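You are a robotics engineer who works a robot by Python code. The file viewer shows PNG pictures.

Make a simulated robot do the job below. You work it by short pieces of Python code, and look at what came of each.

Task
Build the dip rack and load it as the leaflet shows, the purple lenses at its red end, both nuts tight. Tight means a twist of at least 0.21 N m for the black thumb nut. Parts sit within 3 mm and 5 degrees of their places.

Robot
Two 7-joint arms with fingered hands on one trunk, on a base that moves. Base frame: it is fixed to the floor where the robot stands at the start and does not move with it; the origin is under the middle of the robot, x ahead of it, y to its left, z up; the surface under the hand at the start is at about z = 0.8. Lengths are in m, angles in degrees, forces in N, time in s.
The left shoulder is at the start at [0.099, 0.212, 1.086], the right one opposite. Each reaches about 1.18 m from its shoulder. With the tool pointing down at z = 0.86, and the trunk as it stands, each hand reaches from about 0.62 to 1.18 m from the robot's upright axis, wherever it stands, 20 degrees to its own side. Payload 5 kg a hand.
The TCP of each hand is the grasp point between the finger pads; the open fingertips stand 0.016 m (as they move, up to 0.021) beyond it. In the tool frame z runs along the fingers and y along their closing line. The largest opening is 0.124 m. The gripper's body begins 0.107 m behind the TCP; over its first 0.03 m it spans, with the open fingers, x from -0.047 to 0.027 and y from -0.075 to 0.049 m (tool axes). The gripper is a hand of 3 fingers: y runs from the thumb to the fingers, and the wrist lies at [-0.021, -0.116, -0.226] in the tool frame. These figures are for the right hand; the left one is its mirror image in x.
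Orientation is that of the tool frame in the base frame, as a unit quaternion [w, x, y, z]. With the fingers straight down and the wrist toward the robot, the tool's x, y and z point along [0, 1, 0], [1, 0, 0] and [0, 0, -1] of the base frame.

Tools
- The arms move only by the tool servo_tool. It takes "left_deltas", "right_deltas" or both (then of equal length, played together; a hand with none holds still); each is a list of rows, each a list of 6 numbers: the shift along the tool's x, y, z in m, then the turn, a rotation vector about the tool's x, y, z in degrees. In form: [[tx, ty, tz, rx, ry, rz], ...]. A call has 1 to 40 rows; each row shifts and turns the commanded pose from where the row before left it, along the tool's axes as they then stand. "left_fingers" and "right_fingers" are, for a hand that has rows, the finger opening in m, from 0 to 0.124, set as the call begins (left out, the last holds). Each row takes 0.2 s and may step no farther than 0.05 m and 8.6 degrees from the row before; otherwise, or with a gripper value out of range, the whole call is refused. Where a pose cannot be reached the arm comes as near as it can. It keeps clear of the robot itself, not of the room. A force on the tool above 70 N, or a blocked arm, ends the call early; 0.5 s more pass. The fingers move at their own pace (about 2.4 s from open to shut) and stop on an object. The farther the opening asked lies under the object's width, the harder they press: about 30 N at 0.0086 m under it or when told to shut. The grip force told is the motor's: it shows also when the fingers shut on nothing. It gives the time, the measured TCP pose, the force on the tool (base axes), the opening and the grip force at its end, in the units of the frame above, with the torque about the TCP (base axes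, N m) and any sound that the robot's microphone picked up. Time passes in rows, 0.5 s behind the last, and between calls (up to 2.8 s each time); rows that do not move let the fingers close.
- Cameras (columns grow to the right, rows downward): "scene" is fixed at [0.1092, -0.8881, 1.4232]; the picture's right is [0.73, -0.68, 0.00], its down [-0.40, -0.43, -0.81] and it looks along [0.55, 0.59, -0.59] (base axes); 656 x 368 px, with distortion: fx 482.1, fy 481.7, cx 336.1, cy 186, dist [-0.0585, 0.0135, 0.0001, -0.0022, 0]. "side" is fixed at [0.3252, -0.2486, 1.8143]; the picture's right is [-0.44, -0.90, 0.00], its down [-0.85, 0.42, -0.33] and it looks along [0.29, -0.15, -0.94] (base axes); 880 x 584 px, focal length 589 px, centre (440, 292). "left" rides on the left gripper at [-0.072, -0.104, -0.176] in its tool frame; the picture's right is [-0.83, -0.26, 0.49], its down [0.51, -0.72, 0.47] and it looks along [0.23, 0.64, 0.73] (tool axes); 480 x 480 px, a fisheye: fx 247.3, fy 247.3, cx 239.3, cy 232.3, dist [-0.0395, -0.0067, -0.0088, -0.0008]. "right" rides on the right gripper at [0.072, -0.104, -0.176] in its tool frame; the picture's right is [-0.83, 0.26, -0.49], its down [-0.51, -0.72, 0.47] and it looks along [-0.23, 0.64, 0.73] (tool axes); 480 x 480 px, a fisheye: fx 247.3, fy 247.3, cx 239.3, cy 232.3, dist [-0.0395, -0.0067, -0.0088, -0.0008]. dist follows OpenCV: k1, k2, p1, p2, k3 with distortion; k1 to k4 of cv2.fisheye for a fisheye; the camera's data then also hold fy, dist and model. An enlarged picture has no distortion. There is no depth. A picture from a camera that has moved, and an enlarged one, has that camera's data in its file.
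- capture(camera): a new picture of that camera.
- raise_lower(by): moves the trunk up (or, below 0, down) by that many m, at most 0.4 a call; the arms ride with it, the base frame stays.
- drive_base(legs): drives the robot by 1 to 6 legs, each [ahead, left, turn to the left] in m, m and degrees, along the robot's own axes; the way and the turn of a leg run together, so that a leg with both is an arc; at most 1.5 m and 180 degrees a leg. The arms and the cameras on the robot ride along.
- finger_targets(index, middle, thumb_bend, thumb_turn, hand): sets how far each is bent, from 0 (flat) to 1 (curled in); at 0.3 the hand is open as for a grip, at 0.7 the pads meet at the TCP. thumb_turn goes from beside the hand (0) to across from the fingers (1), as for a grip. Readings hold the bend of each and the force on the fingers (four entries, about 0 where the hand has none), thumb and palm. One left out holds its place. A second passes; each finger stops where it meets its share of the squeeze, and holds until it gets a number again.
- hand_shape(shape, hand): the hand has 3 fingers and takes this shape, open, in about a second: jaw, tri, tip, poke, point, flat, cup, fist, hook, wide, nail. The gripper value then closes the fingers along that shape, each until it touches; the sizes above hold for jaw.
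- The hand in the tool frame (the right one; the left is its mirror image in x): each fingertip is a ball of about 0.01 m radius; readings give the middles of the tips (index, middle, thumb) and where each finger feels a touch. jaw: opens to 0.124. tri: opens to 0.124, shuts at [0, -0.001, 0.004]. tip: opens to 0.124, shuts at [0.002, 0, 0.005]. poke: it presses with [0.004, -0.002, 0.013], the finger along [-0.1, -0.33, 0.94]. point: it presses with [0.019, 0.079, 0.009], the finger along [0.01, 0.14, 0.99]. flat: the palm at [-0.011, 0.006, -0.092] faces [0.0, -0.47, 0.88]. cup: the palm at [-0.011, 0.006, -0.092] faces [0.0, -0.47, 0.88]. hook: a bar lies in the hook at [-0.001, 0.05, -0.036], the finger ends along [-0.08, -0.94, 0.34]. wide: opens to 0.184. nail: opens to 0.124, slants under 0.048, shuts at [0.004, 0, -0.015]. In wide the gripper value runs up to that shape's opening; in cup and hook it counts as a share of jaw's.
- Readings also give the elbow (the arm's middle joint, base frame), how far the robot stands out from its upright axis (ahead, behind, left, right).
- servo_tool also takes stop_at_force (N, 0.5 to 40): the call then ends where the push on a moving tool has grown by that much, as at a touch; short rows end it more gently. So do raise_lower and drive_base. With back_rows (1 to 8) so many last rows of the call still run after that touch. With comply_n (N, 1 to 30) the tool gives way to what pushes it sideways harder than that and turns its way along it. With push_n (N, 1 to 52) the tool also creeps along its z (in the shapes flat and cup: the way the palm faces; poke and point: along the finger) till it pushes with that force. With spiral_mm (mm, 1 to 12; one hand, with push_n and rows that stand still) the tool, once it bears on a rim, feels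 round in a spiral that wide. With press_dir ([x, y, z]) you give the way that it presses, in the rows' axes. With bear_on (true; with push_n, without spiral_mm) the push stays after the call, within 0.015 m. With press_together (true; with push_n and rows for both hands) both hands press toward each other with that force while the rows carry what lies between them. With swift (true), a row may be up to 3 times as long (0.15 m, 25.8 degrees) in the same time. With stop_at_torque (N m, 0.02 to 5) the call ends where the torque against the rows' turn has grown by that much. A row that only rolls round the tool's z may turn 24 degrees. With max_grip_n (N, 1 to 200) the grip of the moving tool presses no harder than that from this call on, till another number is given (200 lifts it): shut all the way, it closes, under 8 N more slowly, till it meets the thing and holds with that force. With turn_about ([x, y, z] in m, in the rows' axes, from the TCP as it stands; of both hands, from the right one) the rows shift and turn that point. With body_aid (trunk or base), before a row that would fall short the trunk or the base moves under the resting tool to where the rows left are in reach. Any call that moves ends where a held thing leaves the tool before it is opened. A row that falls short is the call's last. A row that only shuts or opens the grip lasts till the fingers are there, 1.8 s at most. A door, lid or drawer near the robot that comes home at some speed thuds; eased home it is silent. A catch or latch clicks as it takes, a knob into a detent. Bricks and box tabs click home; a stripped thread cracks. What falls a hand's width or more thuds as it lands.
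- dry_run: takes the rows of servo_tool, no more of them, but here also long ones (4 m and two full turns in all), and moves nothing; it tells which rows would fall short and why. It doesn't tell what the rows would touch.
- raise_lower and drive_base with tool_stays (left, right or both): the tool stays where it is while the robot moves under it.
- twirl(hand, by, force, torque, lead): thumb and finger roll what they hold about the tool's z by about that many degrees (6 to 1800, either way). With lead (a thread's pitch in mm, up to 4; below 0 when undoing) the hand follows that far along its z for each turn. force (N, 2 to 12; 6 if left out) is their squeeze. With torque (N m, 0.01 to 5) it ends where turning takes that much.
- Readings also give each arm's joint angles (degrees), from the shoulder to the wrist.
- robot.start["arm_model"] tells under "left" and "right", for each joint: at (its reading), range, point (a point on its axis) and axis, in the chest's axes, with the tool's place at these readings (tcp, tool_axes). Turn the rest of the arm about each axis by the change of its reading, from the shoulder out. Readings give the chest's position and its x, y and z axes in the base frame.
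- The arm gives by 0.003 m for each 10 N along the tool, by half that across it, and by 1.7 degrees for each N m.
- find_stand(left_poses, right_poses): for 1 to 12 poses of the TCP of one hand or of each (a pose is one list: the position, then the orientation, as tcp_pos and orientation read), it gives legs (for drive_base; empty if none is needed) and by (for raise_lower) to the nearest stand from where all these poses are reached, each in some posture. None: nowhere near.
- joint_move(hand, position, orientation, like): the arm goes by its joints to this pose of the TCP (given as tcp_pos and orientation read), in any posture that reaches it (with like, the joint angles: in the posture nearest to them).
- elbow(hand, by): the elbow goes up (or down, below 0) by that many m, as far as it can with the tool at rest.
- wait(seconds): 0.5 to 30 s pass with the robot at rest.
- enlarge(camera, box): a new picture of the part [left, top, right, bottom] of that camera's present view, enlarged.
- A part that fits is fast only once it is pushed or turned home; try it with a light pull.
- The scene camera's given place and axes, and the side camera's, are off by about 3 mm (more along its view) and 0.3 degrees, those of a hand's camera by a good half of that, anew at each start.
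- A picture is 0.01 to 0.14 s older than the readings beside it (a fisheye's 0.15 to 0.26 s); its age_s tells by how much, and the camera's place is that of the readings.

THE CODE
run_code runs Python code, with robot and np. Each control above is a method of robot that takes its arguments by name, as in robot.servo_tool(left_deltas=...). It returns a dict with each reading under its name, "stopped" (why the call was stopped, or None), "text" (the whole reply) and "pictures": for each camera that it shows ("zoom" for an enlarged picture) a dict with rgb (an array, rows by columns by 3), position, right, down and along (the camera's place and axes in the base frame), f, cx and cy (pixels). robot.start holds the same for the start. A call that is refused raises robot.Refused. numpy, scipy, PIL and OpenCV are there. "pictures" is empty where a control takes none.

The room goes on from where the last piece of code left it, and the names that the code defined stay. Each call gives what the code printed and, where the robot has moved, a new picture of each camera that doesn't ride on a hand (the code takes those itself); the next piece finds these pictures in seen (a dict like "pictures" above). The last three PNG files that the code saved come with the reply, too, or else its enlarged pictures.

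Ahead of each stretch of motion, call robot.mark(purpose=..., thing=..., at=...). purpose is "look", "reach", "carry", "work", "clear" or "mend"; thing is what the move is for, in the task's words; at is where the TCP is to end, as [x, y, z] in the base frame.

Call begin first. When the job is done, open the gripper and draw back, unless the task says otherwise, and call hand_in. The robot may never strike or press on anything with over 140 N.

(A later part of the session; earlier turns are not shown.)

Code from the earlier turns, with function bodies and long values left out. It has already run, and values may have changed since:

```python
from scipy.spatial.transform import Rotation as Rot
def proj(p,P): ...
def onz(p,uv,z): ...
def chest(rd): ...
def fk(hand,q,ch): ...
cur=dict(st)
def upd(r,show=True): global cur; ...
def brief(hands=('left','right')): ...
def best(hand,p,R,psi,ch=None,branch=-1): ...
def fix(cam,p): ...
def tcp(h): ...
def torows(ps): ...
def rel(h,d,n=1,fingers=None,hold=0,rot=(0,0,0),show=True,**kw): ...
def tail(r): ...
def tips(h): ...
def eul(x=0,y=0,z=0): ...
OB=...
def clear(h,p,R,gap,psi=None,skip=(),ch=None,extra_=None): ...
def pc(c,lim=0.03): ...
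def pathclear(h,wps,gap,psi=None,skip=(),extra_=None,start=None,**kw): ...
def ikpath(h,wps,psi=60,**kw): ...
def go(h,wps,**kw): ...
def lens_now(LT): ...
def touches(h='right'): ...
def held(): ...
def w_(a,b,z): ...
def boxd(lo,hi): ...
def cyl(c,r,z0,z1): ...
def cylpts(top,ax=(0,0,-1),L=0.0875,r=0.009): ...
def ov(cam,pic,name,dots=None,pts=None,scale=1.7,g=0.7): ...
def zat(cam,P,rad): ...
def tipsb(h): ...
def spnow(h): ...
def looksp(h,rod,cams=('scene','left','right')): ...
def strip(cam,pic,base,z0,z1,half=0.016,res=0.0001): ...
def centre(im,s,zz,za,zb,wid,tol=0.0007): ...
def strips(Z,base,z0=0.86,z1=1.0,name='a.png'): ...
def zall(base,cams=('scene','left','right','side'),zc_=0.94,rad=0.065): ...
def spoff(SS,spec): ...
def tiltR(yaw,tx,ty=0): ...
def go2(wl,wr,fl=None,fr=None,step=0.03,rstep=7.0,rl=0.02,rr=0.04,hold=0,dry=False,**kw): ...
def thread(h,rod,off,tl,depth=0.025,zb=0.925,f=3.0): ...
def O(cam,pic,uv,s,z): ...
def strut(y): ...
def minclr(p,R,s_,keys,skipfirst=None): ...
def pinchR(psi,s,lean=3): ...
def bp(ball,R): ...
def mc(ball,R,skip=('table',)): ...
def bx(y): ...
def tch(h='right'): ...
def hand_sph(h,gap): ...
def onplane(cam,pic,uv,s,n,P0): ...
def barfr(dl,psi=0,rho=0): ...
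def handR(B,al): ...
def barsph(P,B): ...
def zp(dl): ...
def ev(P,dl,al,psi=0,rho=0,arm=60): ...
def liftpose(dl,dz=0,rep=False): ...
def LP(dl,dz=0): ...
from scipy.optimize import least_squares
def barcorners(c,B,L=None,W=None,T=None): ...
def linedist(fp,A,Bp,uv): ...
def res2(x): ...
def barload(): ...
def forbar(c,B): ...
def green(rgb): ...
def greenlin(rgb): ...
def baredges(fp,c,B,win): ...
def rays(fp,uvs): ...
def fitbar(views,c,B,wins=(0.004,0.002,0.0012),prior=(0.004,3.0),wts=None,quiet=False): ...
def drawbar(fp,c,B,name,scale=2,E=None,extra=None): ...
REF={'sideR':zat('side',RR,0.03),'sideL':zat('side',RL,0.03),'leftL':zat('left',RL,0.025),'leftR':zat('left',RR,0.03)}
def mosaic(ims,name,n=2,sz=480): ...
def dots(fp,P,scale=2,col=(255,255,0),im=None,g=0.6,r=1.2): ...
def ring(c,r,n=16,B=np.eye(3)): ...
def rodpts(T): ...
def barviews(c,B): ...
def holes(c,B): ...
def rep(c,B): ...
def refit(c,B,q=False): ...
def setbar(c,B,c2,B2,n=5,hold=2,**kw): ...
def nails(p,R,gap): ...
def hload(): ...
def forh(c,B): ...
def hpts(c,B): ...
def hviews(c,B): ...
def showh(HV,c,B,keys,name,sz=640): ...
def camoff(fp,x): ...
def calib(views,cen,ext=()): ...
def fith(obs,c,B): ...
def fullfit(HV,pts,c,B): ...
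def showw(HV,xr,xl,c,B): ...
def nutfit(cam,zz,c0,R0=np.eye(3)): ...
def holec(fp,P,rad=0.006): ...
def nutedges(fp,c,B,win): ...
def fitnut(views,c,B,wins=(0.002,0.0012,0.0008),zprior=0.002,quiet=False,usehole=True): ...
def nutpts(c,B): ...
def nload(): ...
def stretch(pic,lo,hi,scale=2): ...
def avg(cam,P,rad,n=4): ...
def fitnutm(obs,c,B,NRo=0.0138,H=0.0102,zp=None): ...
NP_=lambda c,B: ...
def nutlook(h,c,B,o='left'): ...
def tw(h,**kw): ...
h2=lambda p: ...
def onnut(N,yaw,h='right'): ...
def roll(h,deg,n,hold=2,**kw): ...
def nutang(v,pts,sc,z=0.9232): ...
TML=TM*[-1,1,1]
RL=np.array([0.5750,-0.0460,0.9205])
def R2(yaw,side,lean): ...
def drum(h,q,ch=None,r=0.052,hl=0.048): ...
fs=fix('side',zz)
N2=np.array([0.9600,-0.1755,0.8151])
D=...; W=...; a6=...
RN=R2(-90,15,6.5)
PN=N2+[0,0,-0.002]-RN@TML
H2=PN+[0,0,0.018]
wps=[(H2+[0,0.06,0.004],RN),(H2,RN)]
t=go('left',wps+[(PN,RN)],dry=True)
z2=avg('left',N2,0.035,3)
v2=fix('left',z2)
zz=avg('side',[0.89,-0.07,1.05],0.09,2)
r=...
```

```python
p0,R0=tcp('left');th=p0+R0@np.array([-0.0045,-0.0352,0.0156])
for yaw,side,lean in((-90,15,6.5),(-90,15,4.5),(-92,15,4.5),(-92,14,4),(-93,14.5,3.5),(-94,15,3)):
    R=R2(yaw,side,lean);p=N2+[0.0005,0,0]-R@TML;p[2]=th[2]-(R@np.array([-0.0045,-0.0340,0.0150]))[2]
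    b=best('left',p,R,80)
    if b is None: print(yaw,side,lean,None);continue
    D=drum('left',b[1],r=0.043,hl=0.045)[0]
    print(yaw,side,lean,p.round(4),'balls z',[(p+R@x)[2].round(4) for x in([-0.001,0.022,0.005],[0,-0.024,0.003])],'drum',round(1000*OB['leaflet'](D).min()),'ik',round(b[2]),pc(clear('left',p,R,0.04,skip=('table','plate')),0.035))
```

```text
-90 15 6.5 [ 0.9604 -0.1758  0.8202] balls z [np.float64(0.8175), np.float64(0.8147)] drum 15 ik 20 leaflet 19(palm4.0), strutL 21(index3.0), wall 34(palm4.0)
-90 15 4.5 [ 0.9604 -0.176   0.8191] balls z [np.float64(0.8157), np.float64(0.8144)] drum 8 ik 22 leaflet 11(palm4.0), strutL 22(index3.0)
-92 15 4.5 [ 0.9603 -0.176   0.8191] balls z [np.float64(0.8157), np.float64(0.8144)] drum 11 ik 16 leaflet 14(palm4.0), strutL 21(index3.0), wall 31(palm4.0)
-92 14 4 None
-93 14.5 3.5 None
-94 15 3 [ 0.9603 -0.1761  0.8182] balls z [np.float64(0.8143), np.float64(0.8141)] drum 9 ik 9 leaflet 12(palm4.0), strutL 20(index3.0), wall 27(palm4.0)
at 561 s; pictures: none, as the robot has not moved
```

```python
RN=R2(-91,15,4.8);p=N2+[0.0005,0,0]-RN@TML;p[2]=th[2]-(RN@np.array([-0.0045,-0.0335,0.0148]))[2];print(p)
p[:2]=p[:2]*0.5+p0[:2]*0.5
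r=go('left',[(p,RN)],n=2,fingers=0.033,max_grip_n=8);tips('left')
r=rel('left',[0,0,0],n=1,fingers=0.0,hold=4,max_grip_n=8);tips('left');print(touches('left'))
z2=avg('left',N2,0.03,3);v2=fix('left',z2)
dots(v2,NP_(N2,np.eye(3)),im=stretch(z2,5,130),col=(255,0,0),r=2).save('a.png')
```

```text
[ 0.9604 -0.1759  0.819 ]
t 561.8 stopped: None | base [-0.0308, -0.218, 0.3] chest [0.0203, -0.2169, 1.2624] 26.1
left [0.9584, -0.1747, 0.8177] [0.049, 0.99, -0.017, 0.127] F [0.3, 0.3, 0.7] M [0.02, -0.02, 0.0] gap 0.0321 grip 0.1 tip
    q [100.3, 7.5, -79.5, 20.4, 121.2, -62.8, -99.9] elbow [0.4975, 0.0224, 1.1296]
   >> ['left_touch: [[0.0001, 0.0147, 0.0075], -, [-0.0009, -0.0119, 0.0041]]']
left tips tool [[-0.0019, 0.0232, 0.0031], [0.0116, -0.0048, -0.0609], [0.0004, -0.0219, 0.0023]] 
   base [[0.9563, -0.198, 0.8164], [0.9546, -0.164, 0.8788], [0.9604, -0.1532, 0.8136]] forces [0.5, 0.0, 0.0, 0.0, 0.4, 0.0]
t 563.6 stopped: None | base [-0.0308, -0.218, 0.3] chest [0.0204, -0.2165, 1.2624] 26.1
left [0.9585, -0.1747, 0.8178] [0.049, 0.99, -0.017, 0.127] F [-0.3, 0.9, 1.4] M [0.03, 0.02, 0.01] gap 0.0224 grip 8.0 tip
    q [100.3, 7.5, -79.5, 20.5, 121.2, -62.7, -99.8] elbow [0.4975, 0.0224, 1.1296]
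   >> ['left_mean force: [0.08, 0.24, 0.87]', 'left_touch: [[-0.0012, 0.0137, 0.0064], -, [-0.0017, -0.0126, 0.0036]]', 'right_mean force: [0.05, 0.02, 0.04]']
left tips tool [[-0.0017, 0.0212, 0.0051], [0.0118, -0.0039, -0.0685], [-0.0001, -0.0215, 0.0029]] 
   base [[0.9572, -0.1963, 0.8144], [0.953, -0.1641, 0.8864], [0.9601, -0.1536, 0.813]] forces [6.4, 0.0, 0.0, 0.0, 6.6, 0.0]
[[-0.0012, 0.0137, 0.0064], None, [-0.0017, -0.0126, 0.0036]]
at 564 s; pictures: scene, side, a.png
```

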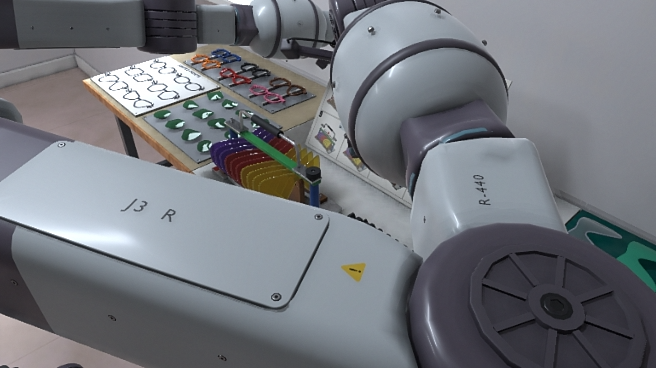

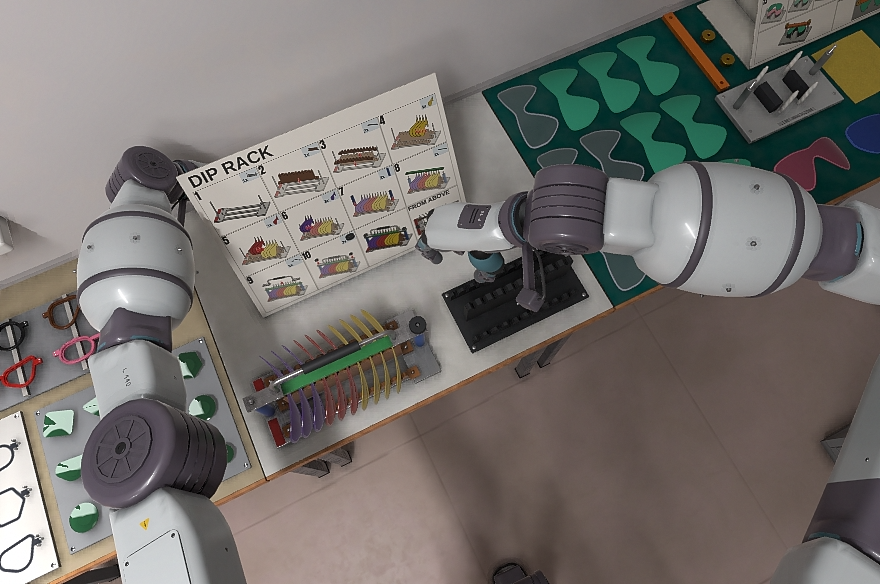

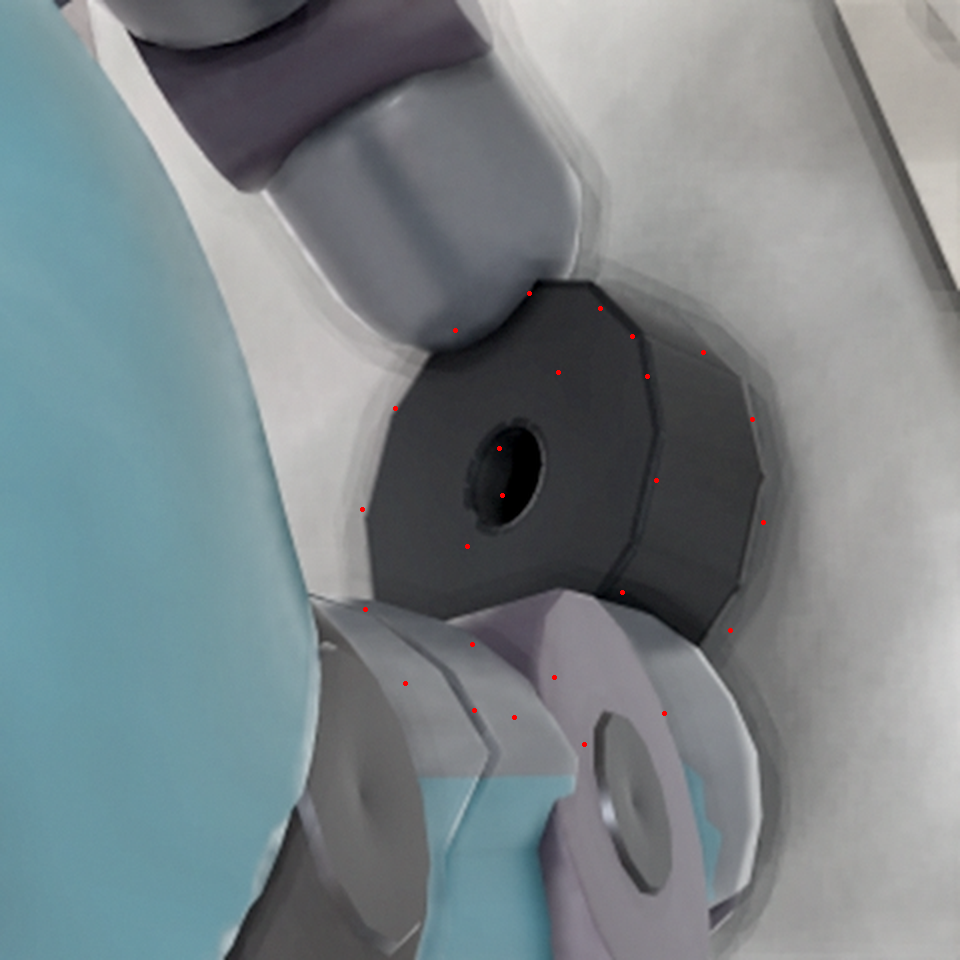

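```python
c2=onz(v2,h2((506,477)),0.8151);p0,R0=tcp('left');print(c2.round(4))
T2=R0.T@(c2-p0);B2t=R0.T;print('nut top in tool',T2.round(4))
ld=np.array([np.r_[T2+B2t@[0,0,-0.006],0.015]])
def nutat(c,dyaw):
    R=eul(0,0,dyaw)@R0;return (np.array(c)-R@T2,R)
for dy in(50,60,70,90,105):
    for hz in(0.0205,0.0075):
        p,R=nutat(RL+[0,0,hz],dy);b=best('left',p,R,75)
        print(dy-91,hz,pc(clear('left',p,R,0.024 if hz>0.01 else 0.04,psi=75),0.03),b[1].round(0) if b else None)
HOV=RL+[0,0,0.0205]
WP=[(p0+[-0.001,0.002,0.011],R0),(p0+[-0.006,0.15,0.035],R0),nutat([0.85,0.05,0.95],8),nutat([0.66,0.0,0.99],45),nutat(HOV+[0,0,0.02],61),nutat(HOV,61)]
pathclear('left',WP,0.024,psi=80,skip=('table',),extra_=ld,round_=0.04);print(ikpath('left',WP,80))
t=go('left',WP,dry=True,round_=0.04)
```

```text
[ 0.9593 -0.1766  0.8151]
nut top in tool [0.0001 0.0016 0.003 ]
-41 0.0205 handle 12(index1.0), rods 15(thumb0.0), foot 20(thumb0.0), bar 24(thumb0.0) [ 72.  62. -55. 135.  43. -66.  22.]
-41 0.0075 handle 8(index1.5), foot 10(index0.0), bar 15(thumb0.0), rods 17(thumb0.0), spL 24(thumb0.0), lenses 24(index0.0) [ 71.  61. -55. 134.  42. -65.  22.]
-31 0.0205 rods 15(thumb0.0), handle 16(index1.0), foot 20(thumb0.0), bar 25(thumb0.0) [ 75.  60. -59. 136.  36. -73.  35.]
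-31 0.0075 foot 11(index0.0), handle 13(index1.5), bar 16(thumb0.0), rods 17(thumb0.0), spL 24(thumb0.0), lenses 26(index0.0) [ 73.  60. -59. 136.  35. -72.  35.]
-21 0.0205 rods 15(thumb0.0), foot 21(thumb0.0), handle 21(index1.2), bar 25(thumb0.0) [ 78.  57. -63. 137.  31. -82.  46.]
-21 0.0075 foot 13(index0.0), bar 17(thumb0.0), rods 17(thumb0.0), handle 19(index1.5), spL 24(thumb0.0), lenses 29(index0.0) [ 77.  57. -63. 136.  30. -81.  46.]
-1 0.0205 rods 15(thumb0.0), foot 22(thumb0.0), bar 26(thumb0.0), handle 30(index0.8) [ 84.  51. -70. 136.  27. -99.  65.]
-1 0.0075 foot 15(index0.0), rods 17(thumb0.0), bar 19(thumb0.0), spL 24(thumb0.0) [ 83.  51. -71. 135.  26. -99.  65.]
14 0.0205 rods 16(thumb0.0), foot 21(thumb0.0), bar 25(thumb0.0), handle 27(thumb0.5) [  88.   46.  -74.  133.   28. -112.   78.]
14 0.0075 foot 14(thumb0.0), rods 17(thumb0.0), bar 18(thumb0.0), spL 24(thumb0.0) [  87.   46.  -74.  132.   27. -111.   78.]
rods -3(load@56), foot 11(load@56), plate 15(load@0), bar 15(load@56), handle 17(index1.0@56), leaflet 17(palm4.0@1), strutL 19(index3.0@3), spL 22(load@56), wall 32(palm4.0@0), lenses 39(index0.0@56)
7.527033599552055
21 every row is in reach
left fingertips at the last pose, as now bent (base frame): [[0.592, -0.06, 0.942], [0.561, -0.048, 1.014], [0.556, -0.037, 0.94]]
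at 564 s; pictures: scene, side
```

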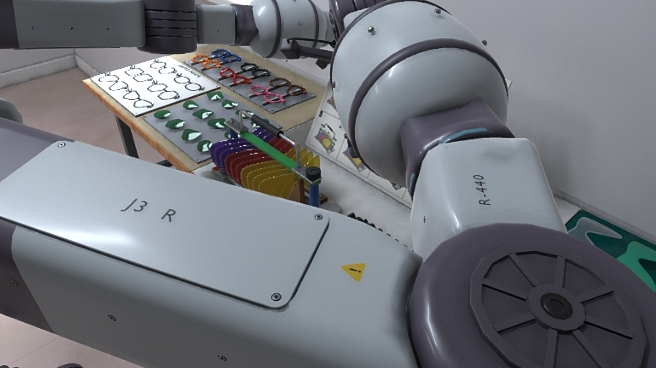

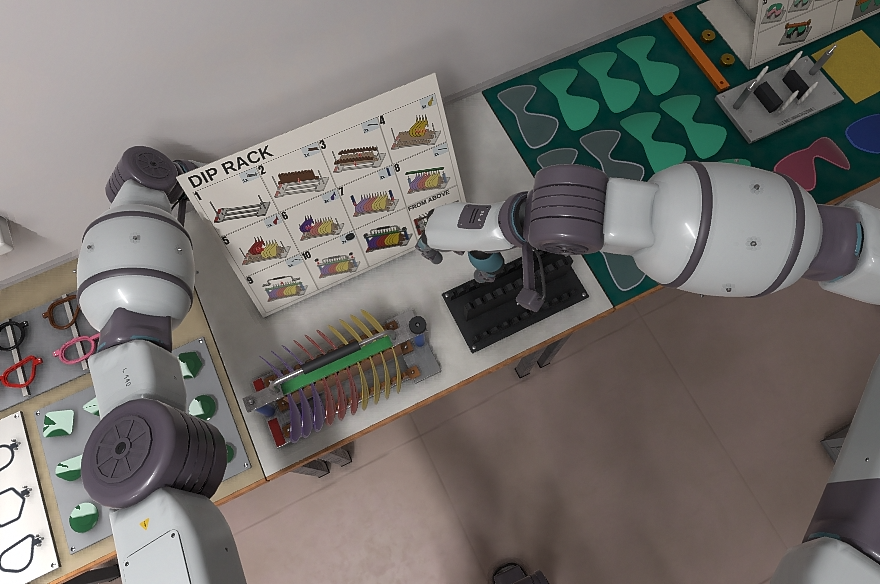

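```python
REF['scL']=avg('scene',RL+[0,0,0.008],0.022,3);REF['rL']=avg('right',RL+[0,0,0.008],0.025,3);REF['sdL']=avg('side',RL,0.015,3)
robot.mark(purpose='carry',thing='second black thumb nut',at=[float(x) for x in WP[-1][0].round(4)])
r=go('left',[WP[0],(p0+[-0.006,0.125,0.03],R0)],step=0.016,round_=0.005,hold=1);tips('left')
p,R=tcp('left');cc=p+R@T2
z2=avg('left',cc,0.03,3);v2=fix('left',z2)
dots(v2,NP_(cc,R@B2t),im=stretch(z2,5,130),col=(255,0,0),r=2).save('a.png')
mosaic([dots(fix(k,REF[n]),rodpts(RL),im=stretch(REF[n],10,220,1),scale=1,col=(255,0,0),r=1.5) for k,n in(('scene','scL'),('right','rL'),('side','sdL'))],'b.png',2,700)
```

```text
t 566.3 stopped: None | base [-0.0308, -0.218, 0.3] chest [0.0205, -0.2162, 1.2606] 26.1
left [0.9537, -0.0511, 0.8507] [0.047, 0.991, -0.016, 0.127] F [-1.0, -0.2, -0.2] M [0.0, -0.01, 0.02] gap 0.0221 grip 7.8 tip
    q [101.3, 19.4, -78.5, 29.4, 121.5, -66.9, -100.3] elbow [0.4858, 0.1228, 1.1393]
   >> ['left_touch: [[-0.0013, 0.0142, 0.0065], -, [-0.0023, -0.0126, 0.0042]]']
left tips tool [[-0.0017, 0.0212, 0.0051], [0.0123, -0.0027, -0.0704], [-0.0001, -0.0215, 0.0029]] 
   base [[0.9524, -0.0727, 0.8472], [0.9481, -0.0418, 0.9214], [0.9553, -0.03, 0.846]] forces [6.0, 0.0, 0.0, 0.1, 6.4, 0.0]
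at 566 s; pictures: scene, side, a.png, b.png
```

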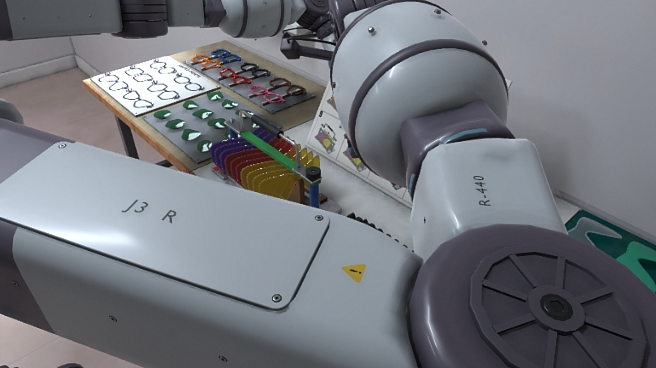

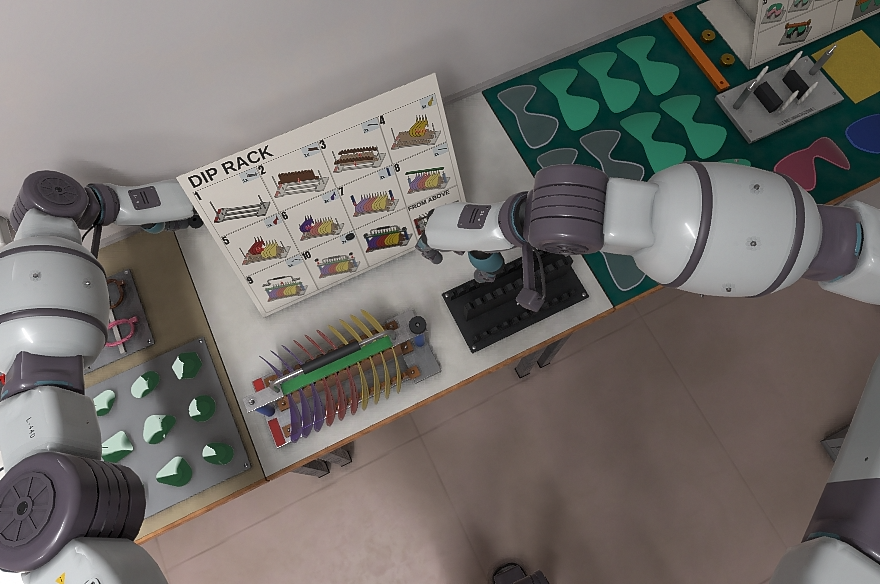

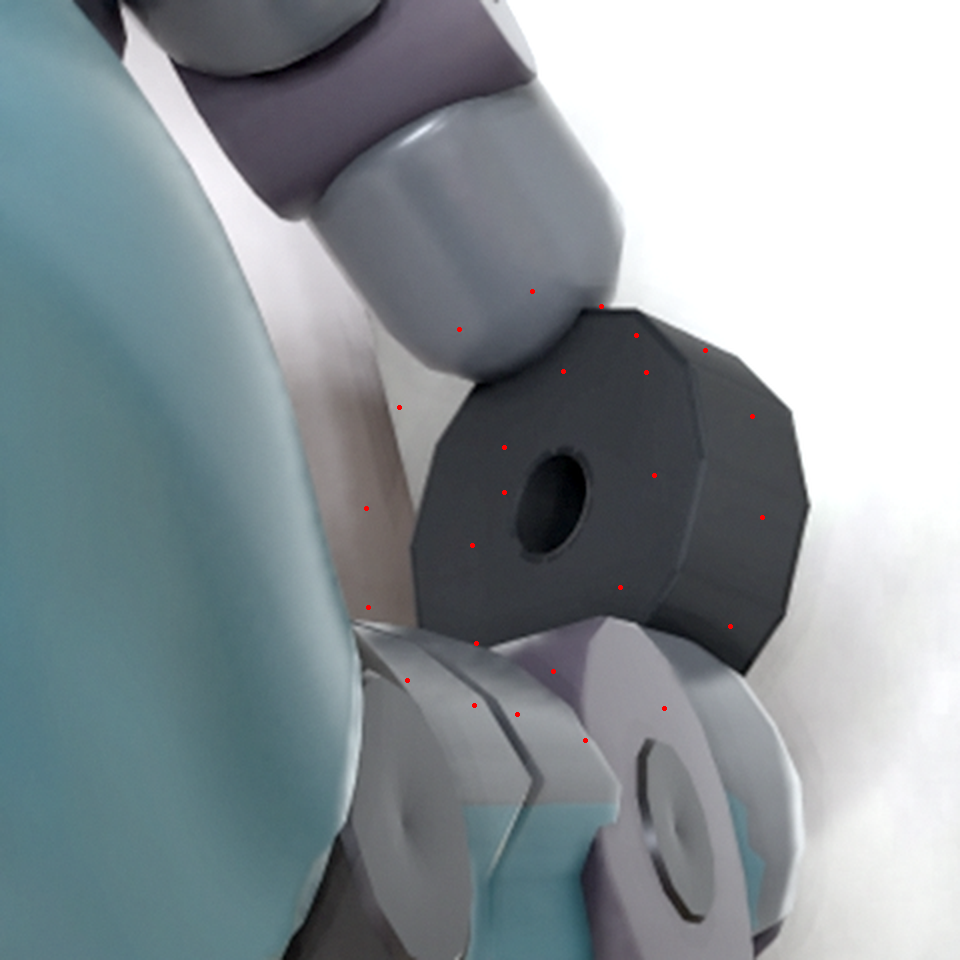

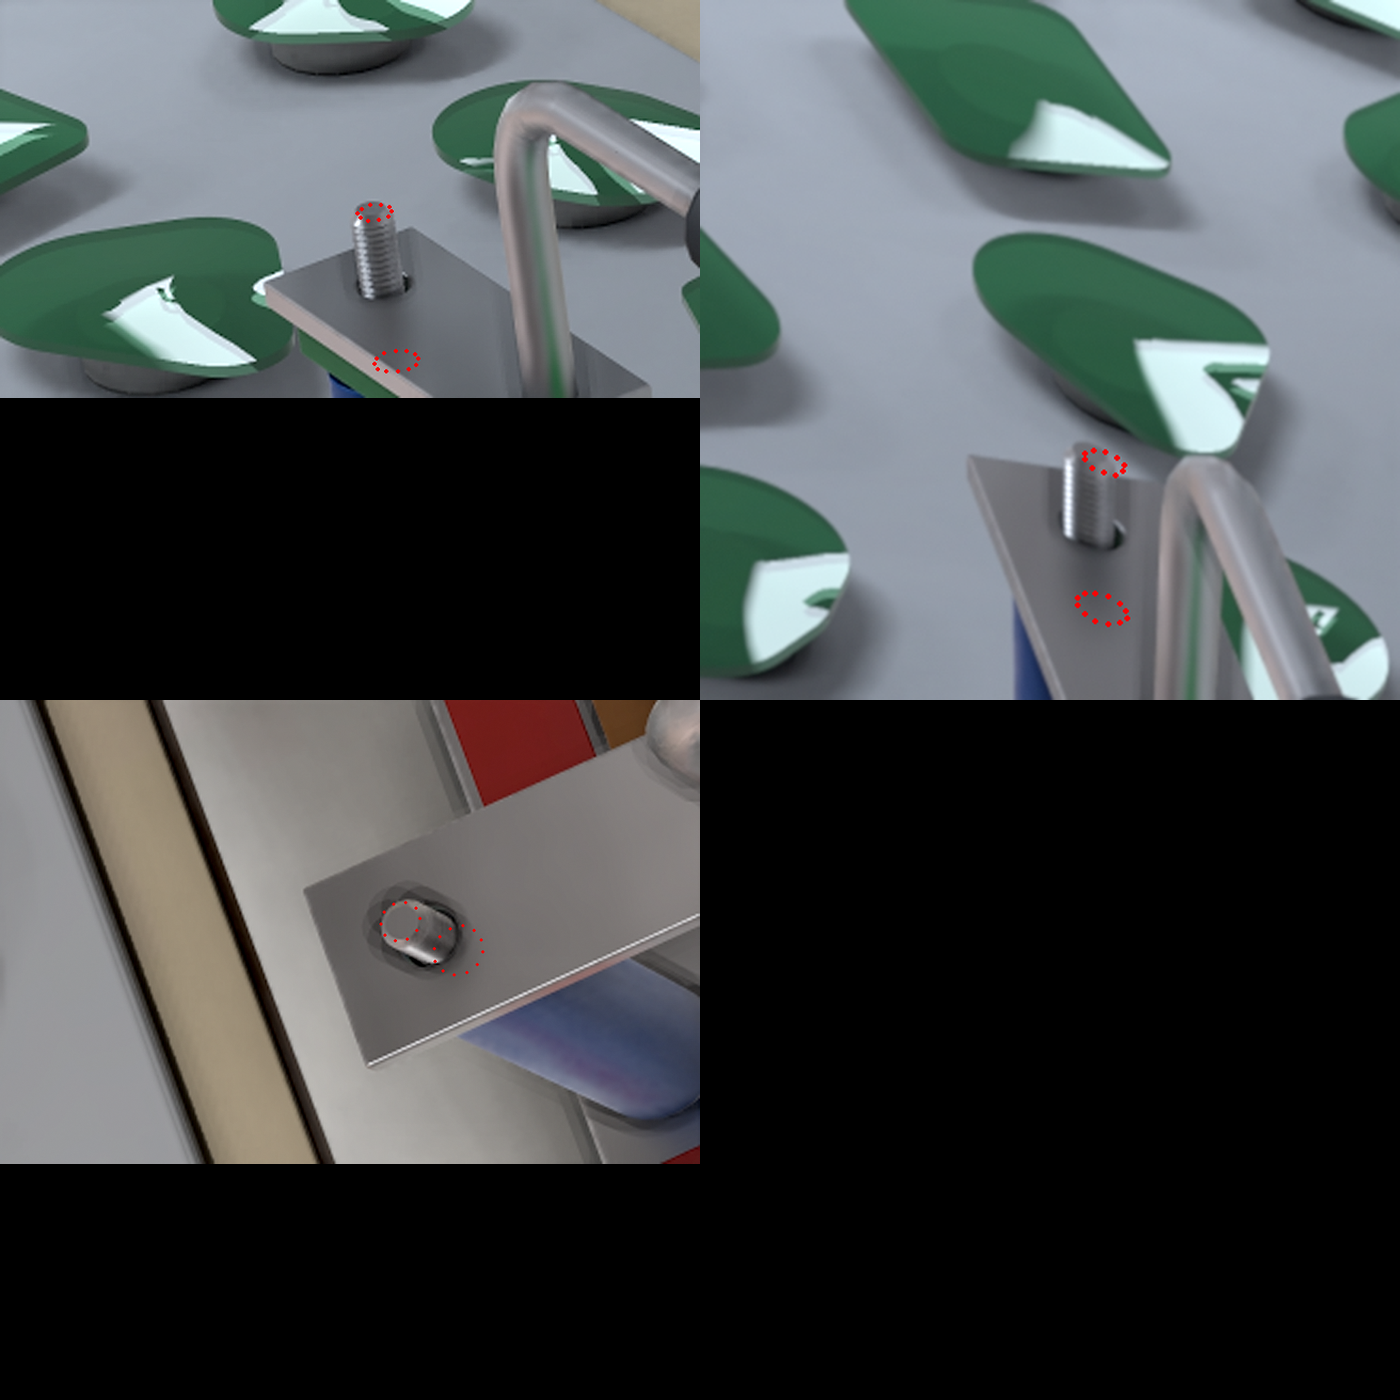

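```python
HOV=RL+[0,0,0.0225]
WP=[nutat([0.90,0.035,0.91],2),nutat([0.68,0.0,0.985],42),nutat(HOV+[0,0,0.022],61),nutat(HOV,61)]
pathclear('left',WP,0.024,psi=80,skip=('table',),extra_=ld,round_=0.05)
r=go('left',WP,step=0.03,round_=0.05,hold=3);tips('left')
p,R=tcp('left');cc=p+R@T2;BB=R@B2t;print(cc.round(4))
def look3(cc):
    mid=(np.array(cc)+RL)/2-[0,0,0.004]
    V={k:fix(k,avg(k,mid,rad,3)) for k,rad in(('left',0.033),('right',0.03),('scene',0.018),('side',0.02))}
    return V
def draw3(V,cc,BB,keys=('left','right','scene')):
    for k,n in zip(keys,'abc'):
        dots(V[k],NP_(cc,BB)+ring(RL,0.0023,10),im=stretch(V[k],5,170,2),col=(255,0,0),r=2).save(n+'.png')
V=look3(cc);draw3(V,cc,BB)
```

```text
rods -1(load@43), foot 13(load@43), bar 17(load@43), handle 17(index0.8@43), spL 24(load@43), wall 37(palm4.0@0)
t 570.8 stopped: None | base [-0.0309, -0.218, 0.3] chest [0.0204, -0.2181, 1.2608] 26.0
left [0.5722, -0.0455, 0.944] [-0.021, 0.863, 0.487, 0.134] F [-0.3, -0.1, 0.0] M [-0.04, -0.02, -0.01] gap 0.0219 grip 8.0 tip
    q [103.8, 63.4, -91.7, 136.5, 35.7, -64.9, 48.7] elbow [0.2785, 0.4091, 1.1997]
   >> ['left_mean force: [-0.02, -0.24, -0.33]', 'left_touch: [[-0.0004, 0.0134, 0.0079], -, [-0.0006, -0.0132, 0.004]]', 'right_mean force: [-0.04, -0.08, -0.51]']
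left tips tool [[-0.0017, 0.0212, 0.0051], [0.0123, -0.0027, -0.0704], [0.0017, -0.0206, 0.0028]] 
   base [[0.5904, -0.0572, 0.9407], [0.5611, -0.0456, 1.0147], [0.5562, -0.0328, 0.9398]] forces [5.4, 0.0, 0.1, 0.1, 6.1, 0.0]
[ 0.5742 -0.0457  0.9413]
at 571 s; pictures: scene, side, a.png, b.png, c.png
```

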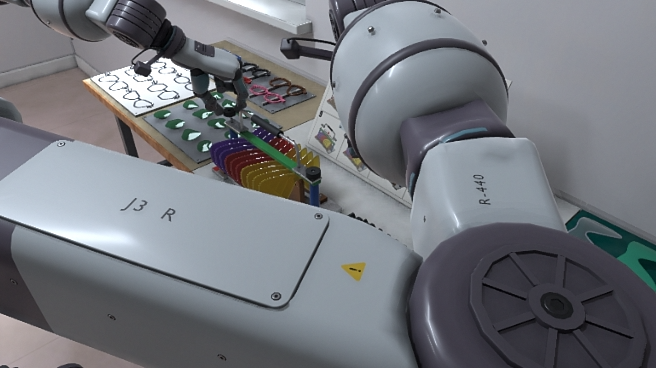

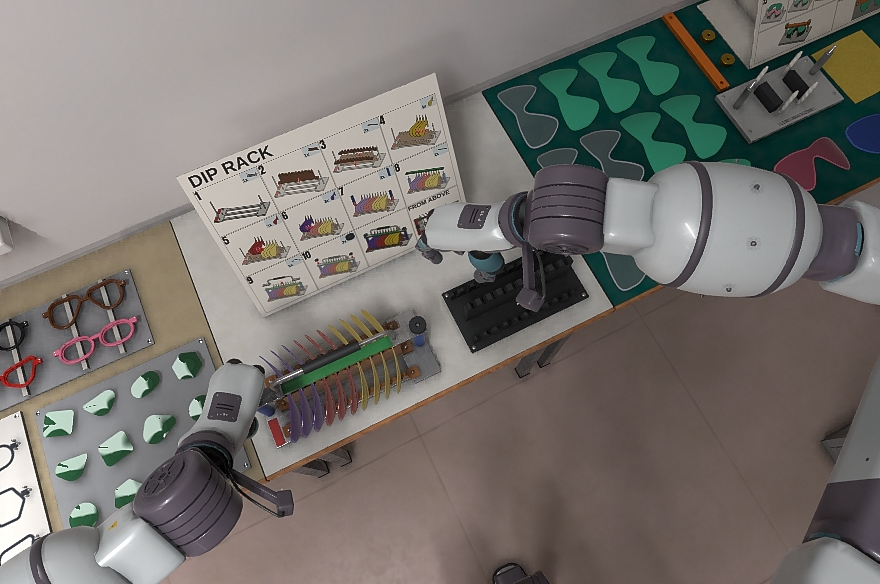

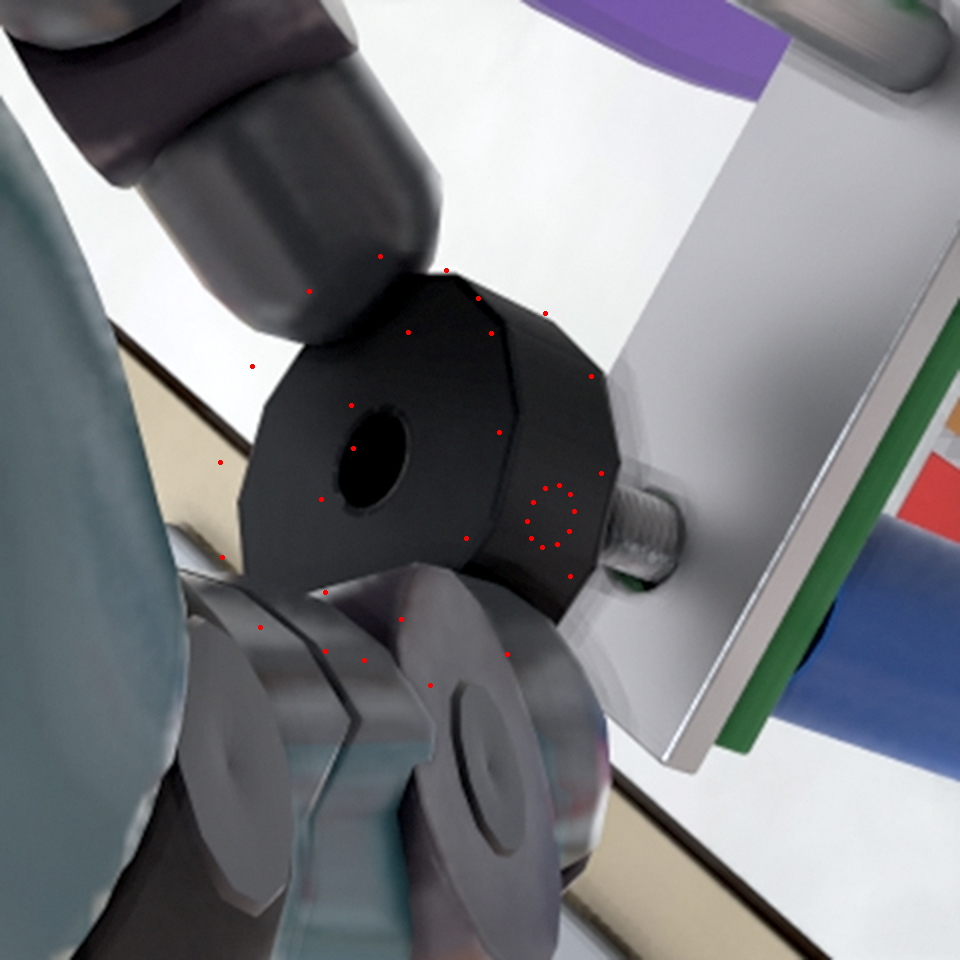

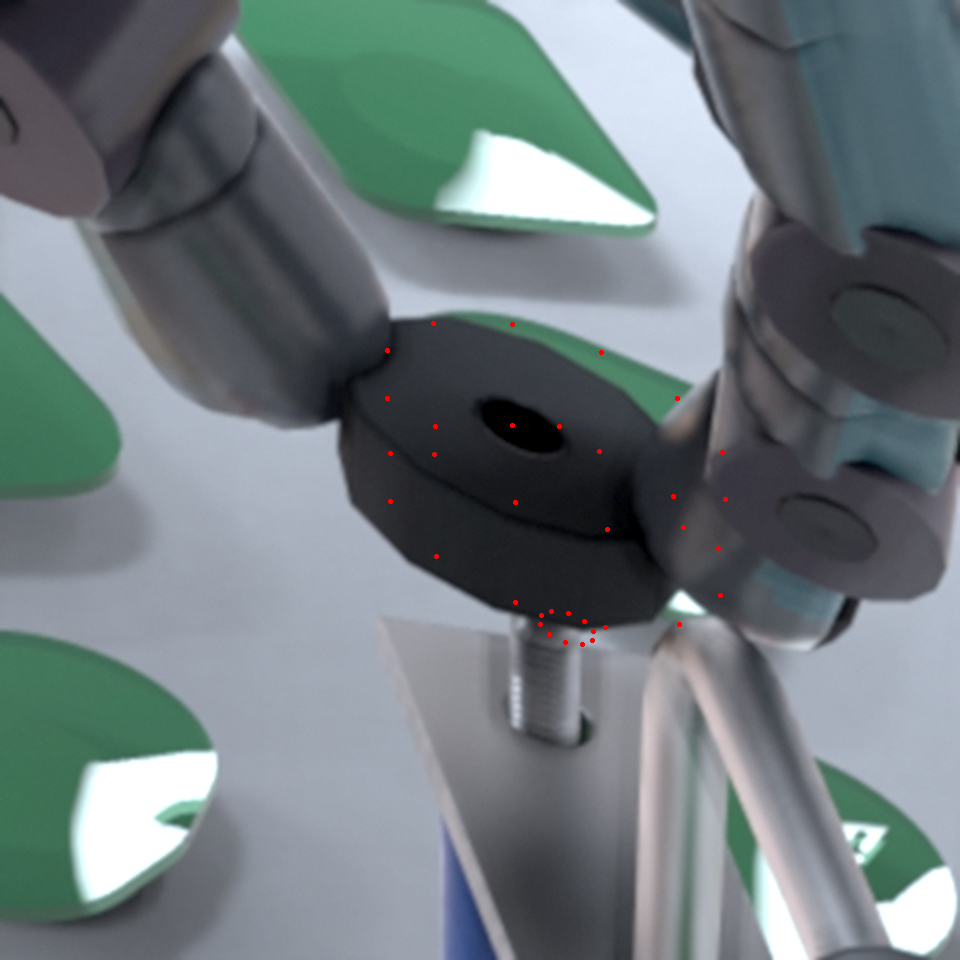

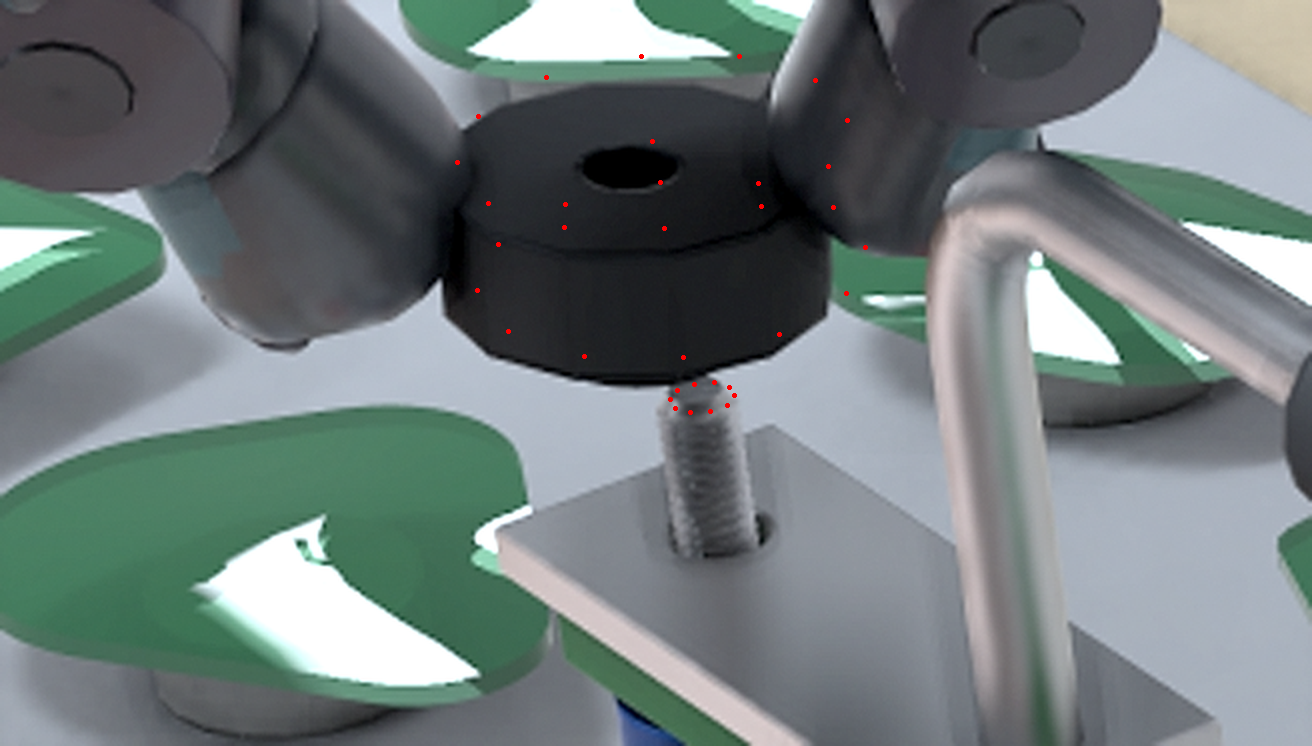

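```python
sd=fix('side',REF['sdL']);k_=880/700
rt=onz(sd,(400*k_,221*k_),0.9205);fc=onz(sd,(367*k_,363*k_),0.909);fc2=onz(sd,(305*k_,190*k_),0.909);print(rt.round(4),fc.round(4),fc2.round(4))
def tie(v,pairs):
    """shift the camera so that known points meet their pixels"""
    def res(x):
        q=dict(v);q['position']=np.array(v['position'])+x
        return np.r_[np.concatenate([(proj(q,P)[0]-h2(uv))*np.linalg.norm(P-v['position'])/v['f']*1000 for P,uv in pairs]),x*1000*0.05]
    s=least_squares(res,np.zeros(3),x_scale=1e-3);q=dict(v);q['position']=np.array(v['position'])+s.x;print('cam shift',(s.x*1000).round(1),'res',s.fun[:-3].round(1));return q
Vl=tie(V['left'],[(fc,(663,758))]);Vr=tie(V['right'],[(fc,(380,618))]);Vc=tie(V['scene'],[(fc,(498,532)),(fc2,(772,425)),(rt,(697,392))])
obs=[(Vl,'t',h2(p),0.0003) for p in[(457,275),(501,323),(518,412),(266,408),(238,500)]]+[(Vl,'b',h2(p),0.0003) for p in[(551,320),(600,378),(620,463)]]+[(Vl,'h',h2((373,458)),0.0003)]
obs+=[(Vr,'b',h2(p),0.0003) for p in[(352,500),(410,560),(585,626),(655,617)]]+[(Vr,'h',h2((521,425)),0.0003)]
obs+=[(Vc,'b',h2(p),0.0002) for p in[(443,312),(490,353),(774,355),(828,315)]]+[(Vc,'t',h2(p),0.0002) for p in[(559,252),(664,253)]]+[(Vc,'h',h2((630,167)),0.0002)]
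cm,Bm=fitnutm(obs,cc,BB)
print('hub bottom',(cm-Bm[:,2]*0.0146).round(4),'rod',rt.round(4))
for v,k,n in((Vl,'left','a'),(Vr,'right','b'),(Vc,'scene','c')):
    dots(v,NP_(cm,Bm)+ring(rt,0.0023,10)+ring(rt-[0,0,0.0115],0.003,12),im=stretch(V[k],3,120,2),col=(255,0,0),r=2).save(n+'.png')
```

```text
[ 0.5751 -0.046   0.9205] [ 0.5641 -0.034   0.909 ] [ 0.587  -0.0344  0.909 ]
cam shift [-0.7  0.8 -0.3] res [0. 0.]
cam shift [ 1.7 -0.7 -0.4] res [0. 0.]
cam shift [ 1.2  1.4 -1.2] res [ 0.1 -0.4 -0.2  0.1  0.1  0.2]
res [-0.2 -0.   0.1  0.1 -0.   0.1 -0.1 -0.3 -0.1  0.   0.1  0.4  0.2 -0.2 -0.  -0.  -0.1  0.   0.1  0.2  0.1 -0.1 -0.2  0.1 -0.5  0.1  0.1 -0.6  0.2
  0.2  0.   0.2 -0.4  0.  -0.3 -0.   0.5 -0.1  0.3 -0.1 -0.1 -0.2  0.1  0.   0.1 -0.1  0.  -0.   0.1 -0.  -0. ]
c [ 0.5732 -0.0446  0.9394] tilt [ 2.9 -2.2] cam offs [ 0.2  0.   0.3 -0.2  0.  -0.1  0.2 -0.1 -0.1]
hub bottom [ 0.5725 -0.044   0.9248] rod [ 0.5751 -0.046   0.9205]
at 571 s; pictures: a.png, b.png, c.png
```

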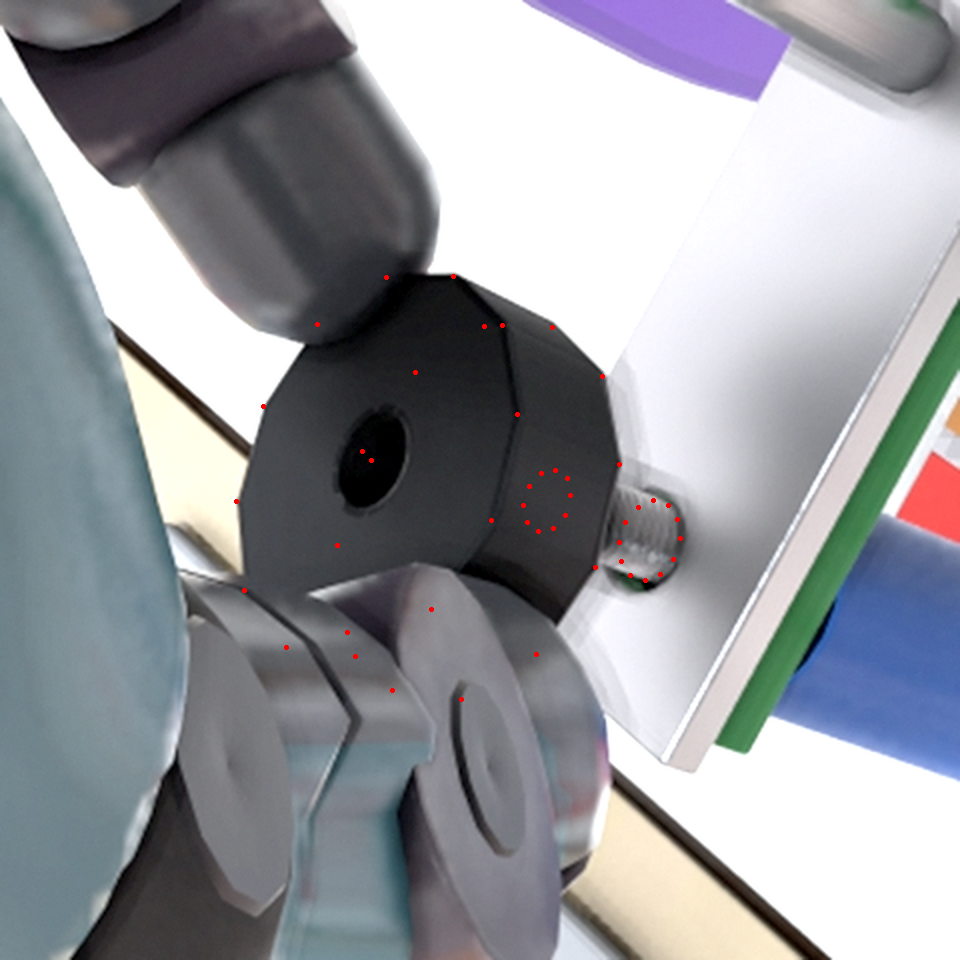

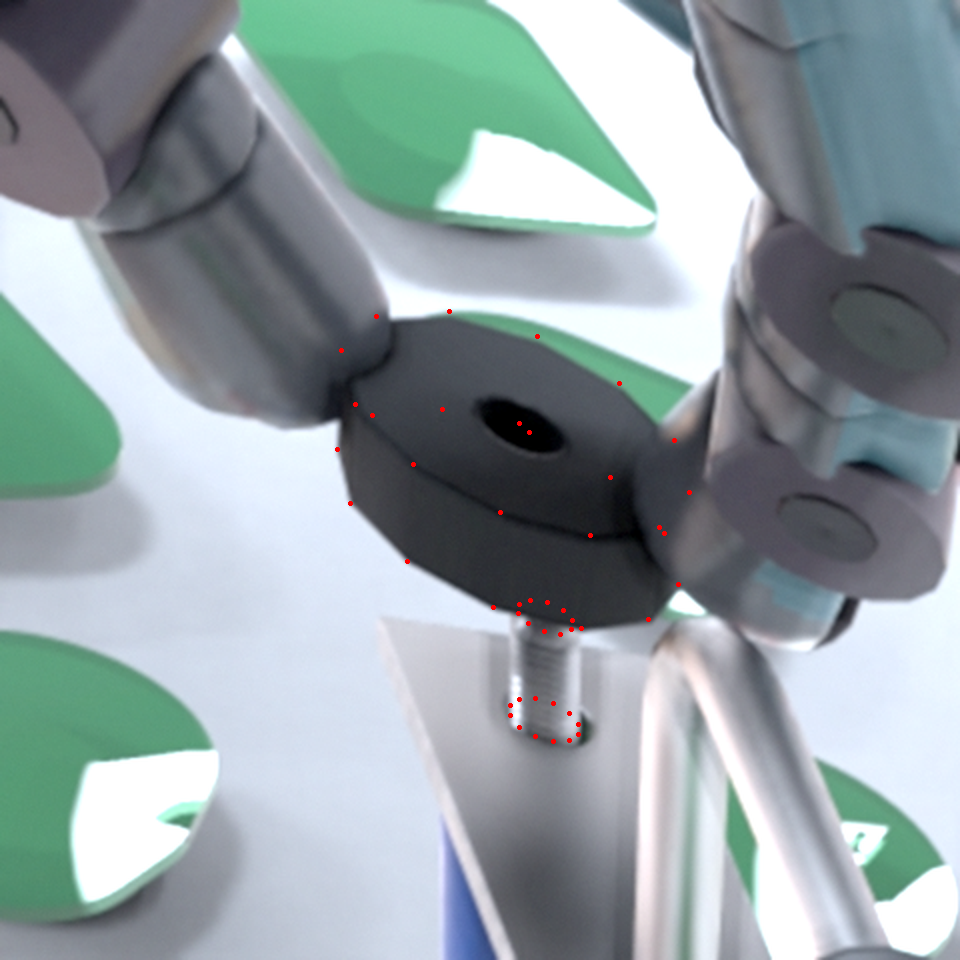

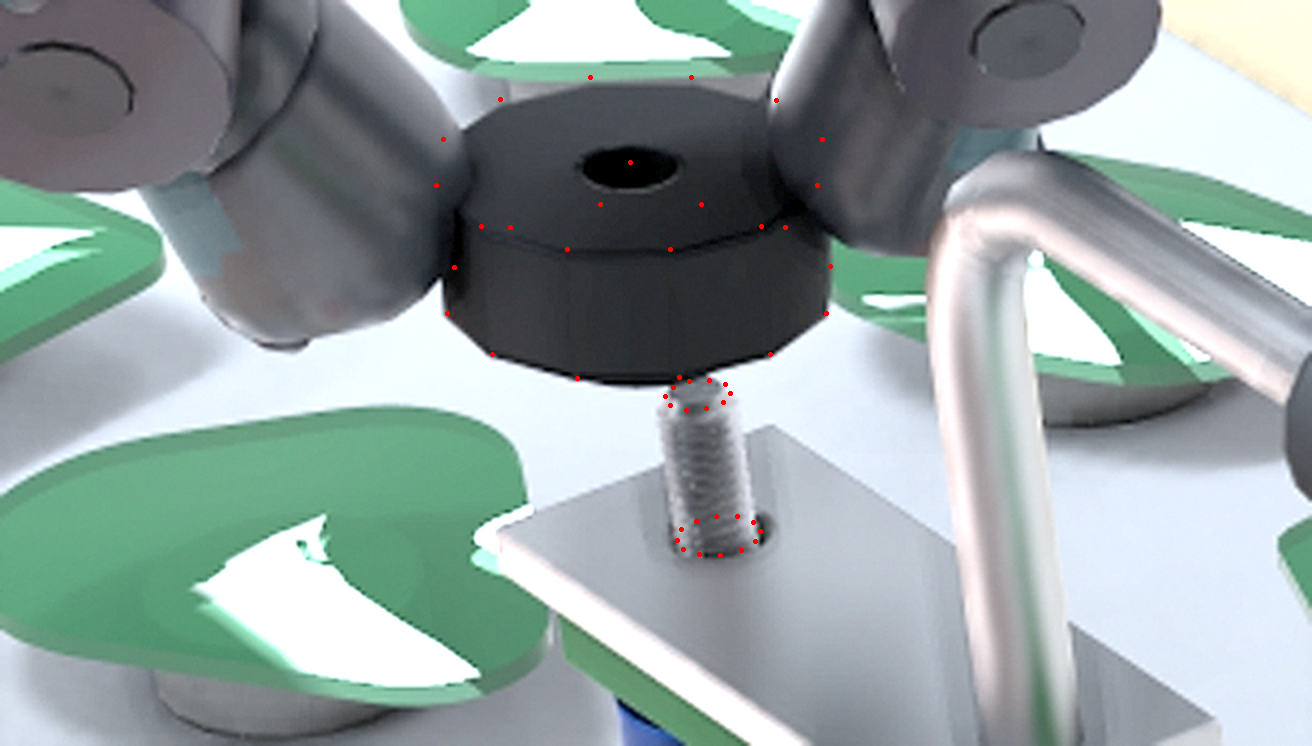

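```python
p,R=tcp('left');hb=cm-Bm[:,2]*0.0146
Q=Rot.align_vectors([[0,0,1.]],[Bm[:,2]])[0].as_matrix()
def at_hub(hz,f=1.0):
    Qf=Rot.from_rotvec(Rot.from_matrix(Q).as_rotvec()*f).as_matrix();tgt=hb+(np.r_[rt[:2],hb[2]]-hb)*f;tgt[2]=hz
    return (tgt+Qf@(p-hb),Qf@R)
ps=[(p,R),at_hub(hb[2]-0.0004,0.55),at_hub(hb[2]-0.001),at_hub(hb[2]-0.0022)]+[at_hub(z) for z in np.arange(0.9212,0.9105,-0.0015)]
T2=R.T@(cm-p);B2t=R.T@Bm
r=robot.servo_tool(left_deltas=torows(ps),stop_at_force=2.2);upd(r,False);brief(['left']);tail(r);tips('left')
p,R=tcp('left');cc=p+R@T2;BB=R@B2t;print('nut top',cc.round(4))
V=look3(cc);draw3(V,cc,BB)
```

```text
t 573.4 stopped: stopped in row 11 (left hand): the force on the tool changed by as much as was asked; the commanded pose now lies on the row's line, as far along as the tool got | base [-0.0308, -0.218, 0.3] chest [0.0202, -0.218, 1.2608] 26.0
left [0.5735, -0.0469, 0.9348] [0.007, 0.86, 0.489, 0.147] F [-1.7, 2.4, 0.7] M [0.02, 0.04, -0.04] gap 0.0196 grip 8.0 tip
    q [100.9, 64.4, -91.5, 136.9, 29.7, -62.1, 51.3] elbow [0.2689, 0.4103, 1.1907]
   >> ["stopped in row 11 (left hand): the force on the tool changed by as much as was asked; the commanded pose now lies on the row's line, as far along as the tool got", 'left_touch: [[-0.0008, 0.0139, 0.0132], -, [-0.0023, -0.0108, 0.0057]]']
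left tips tool [[-0.0028, 0.016, 0.0042], [0.0123, -0.0027, -0.0704], [0.0007, -0.0189, 0.0024]] 
   base [[0.5867, -0.0571, 0.9326], [0.5588, -0.0444, 1.0048], [0.5586, -0.0361, 0.9297]] forces [4.5, 0.0, 0.0, 0.1, 6.1, 0.0]
nut top [ 0.5747 -0.0462  0.9302]
at 573 s; pictures: scene, side, a.png, b.png, c.png
```

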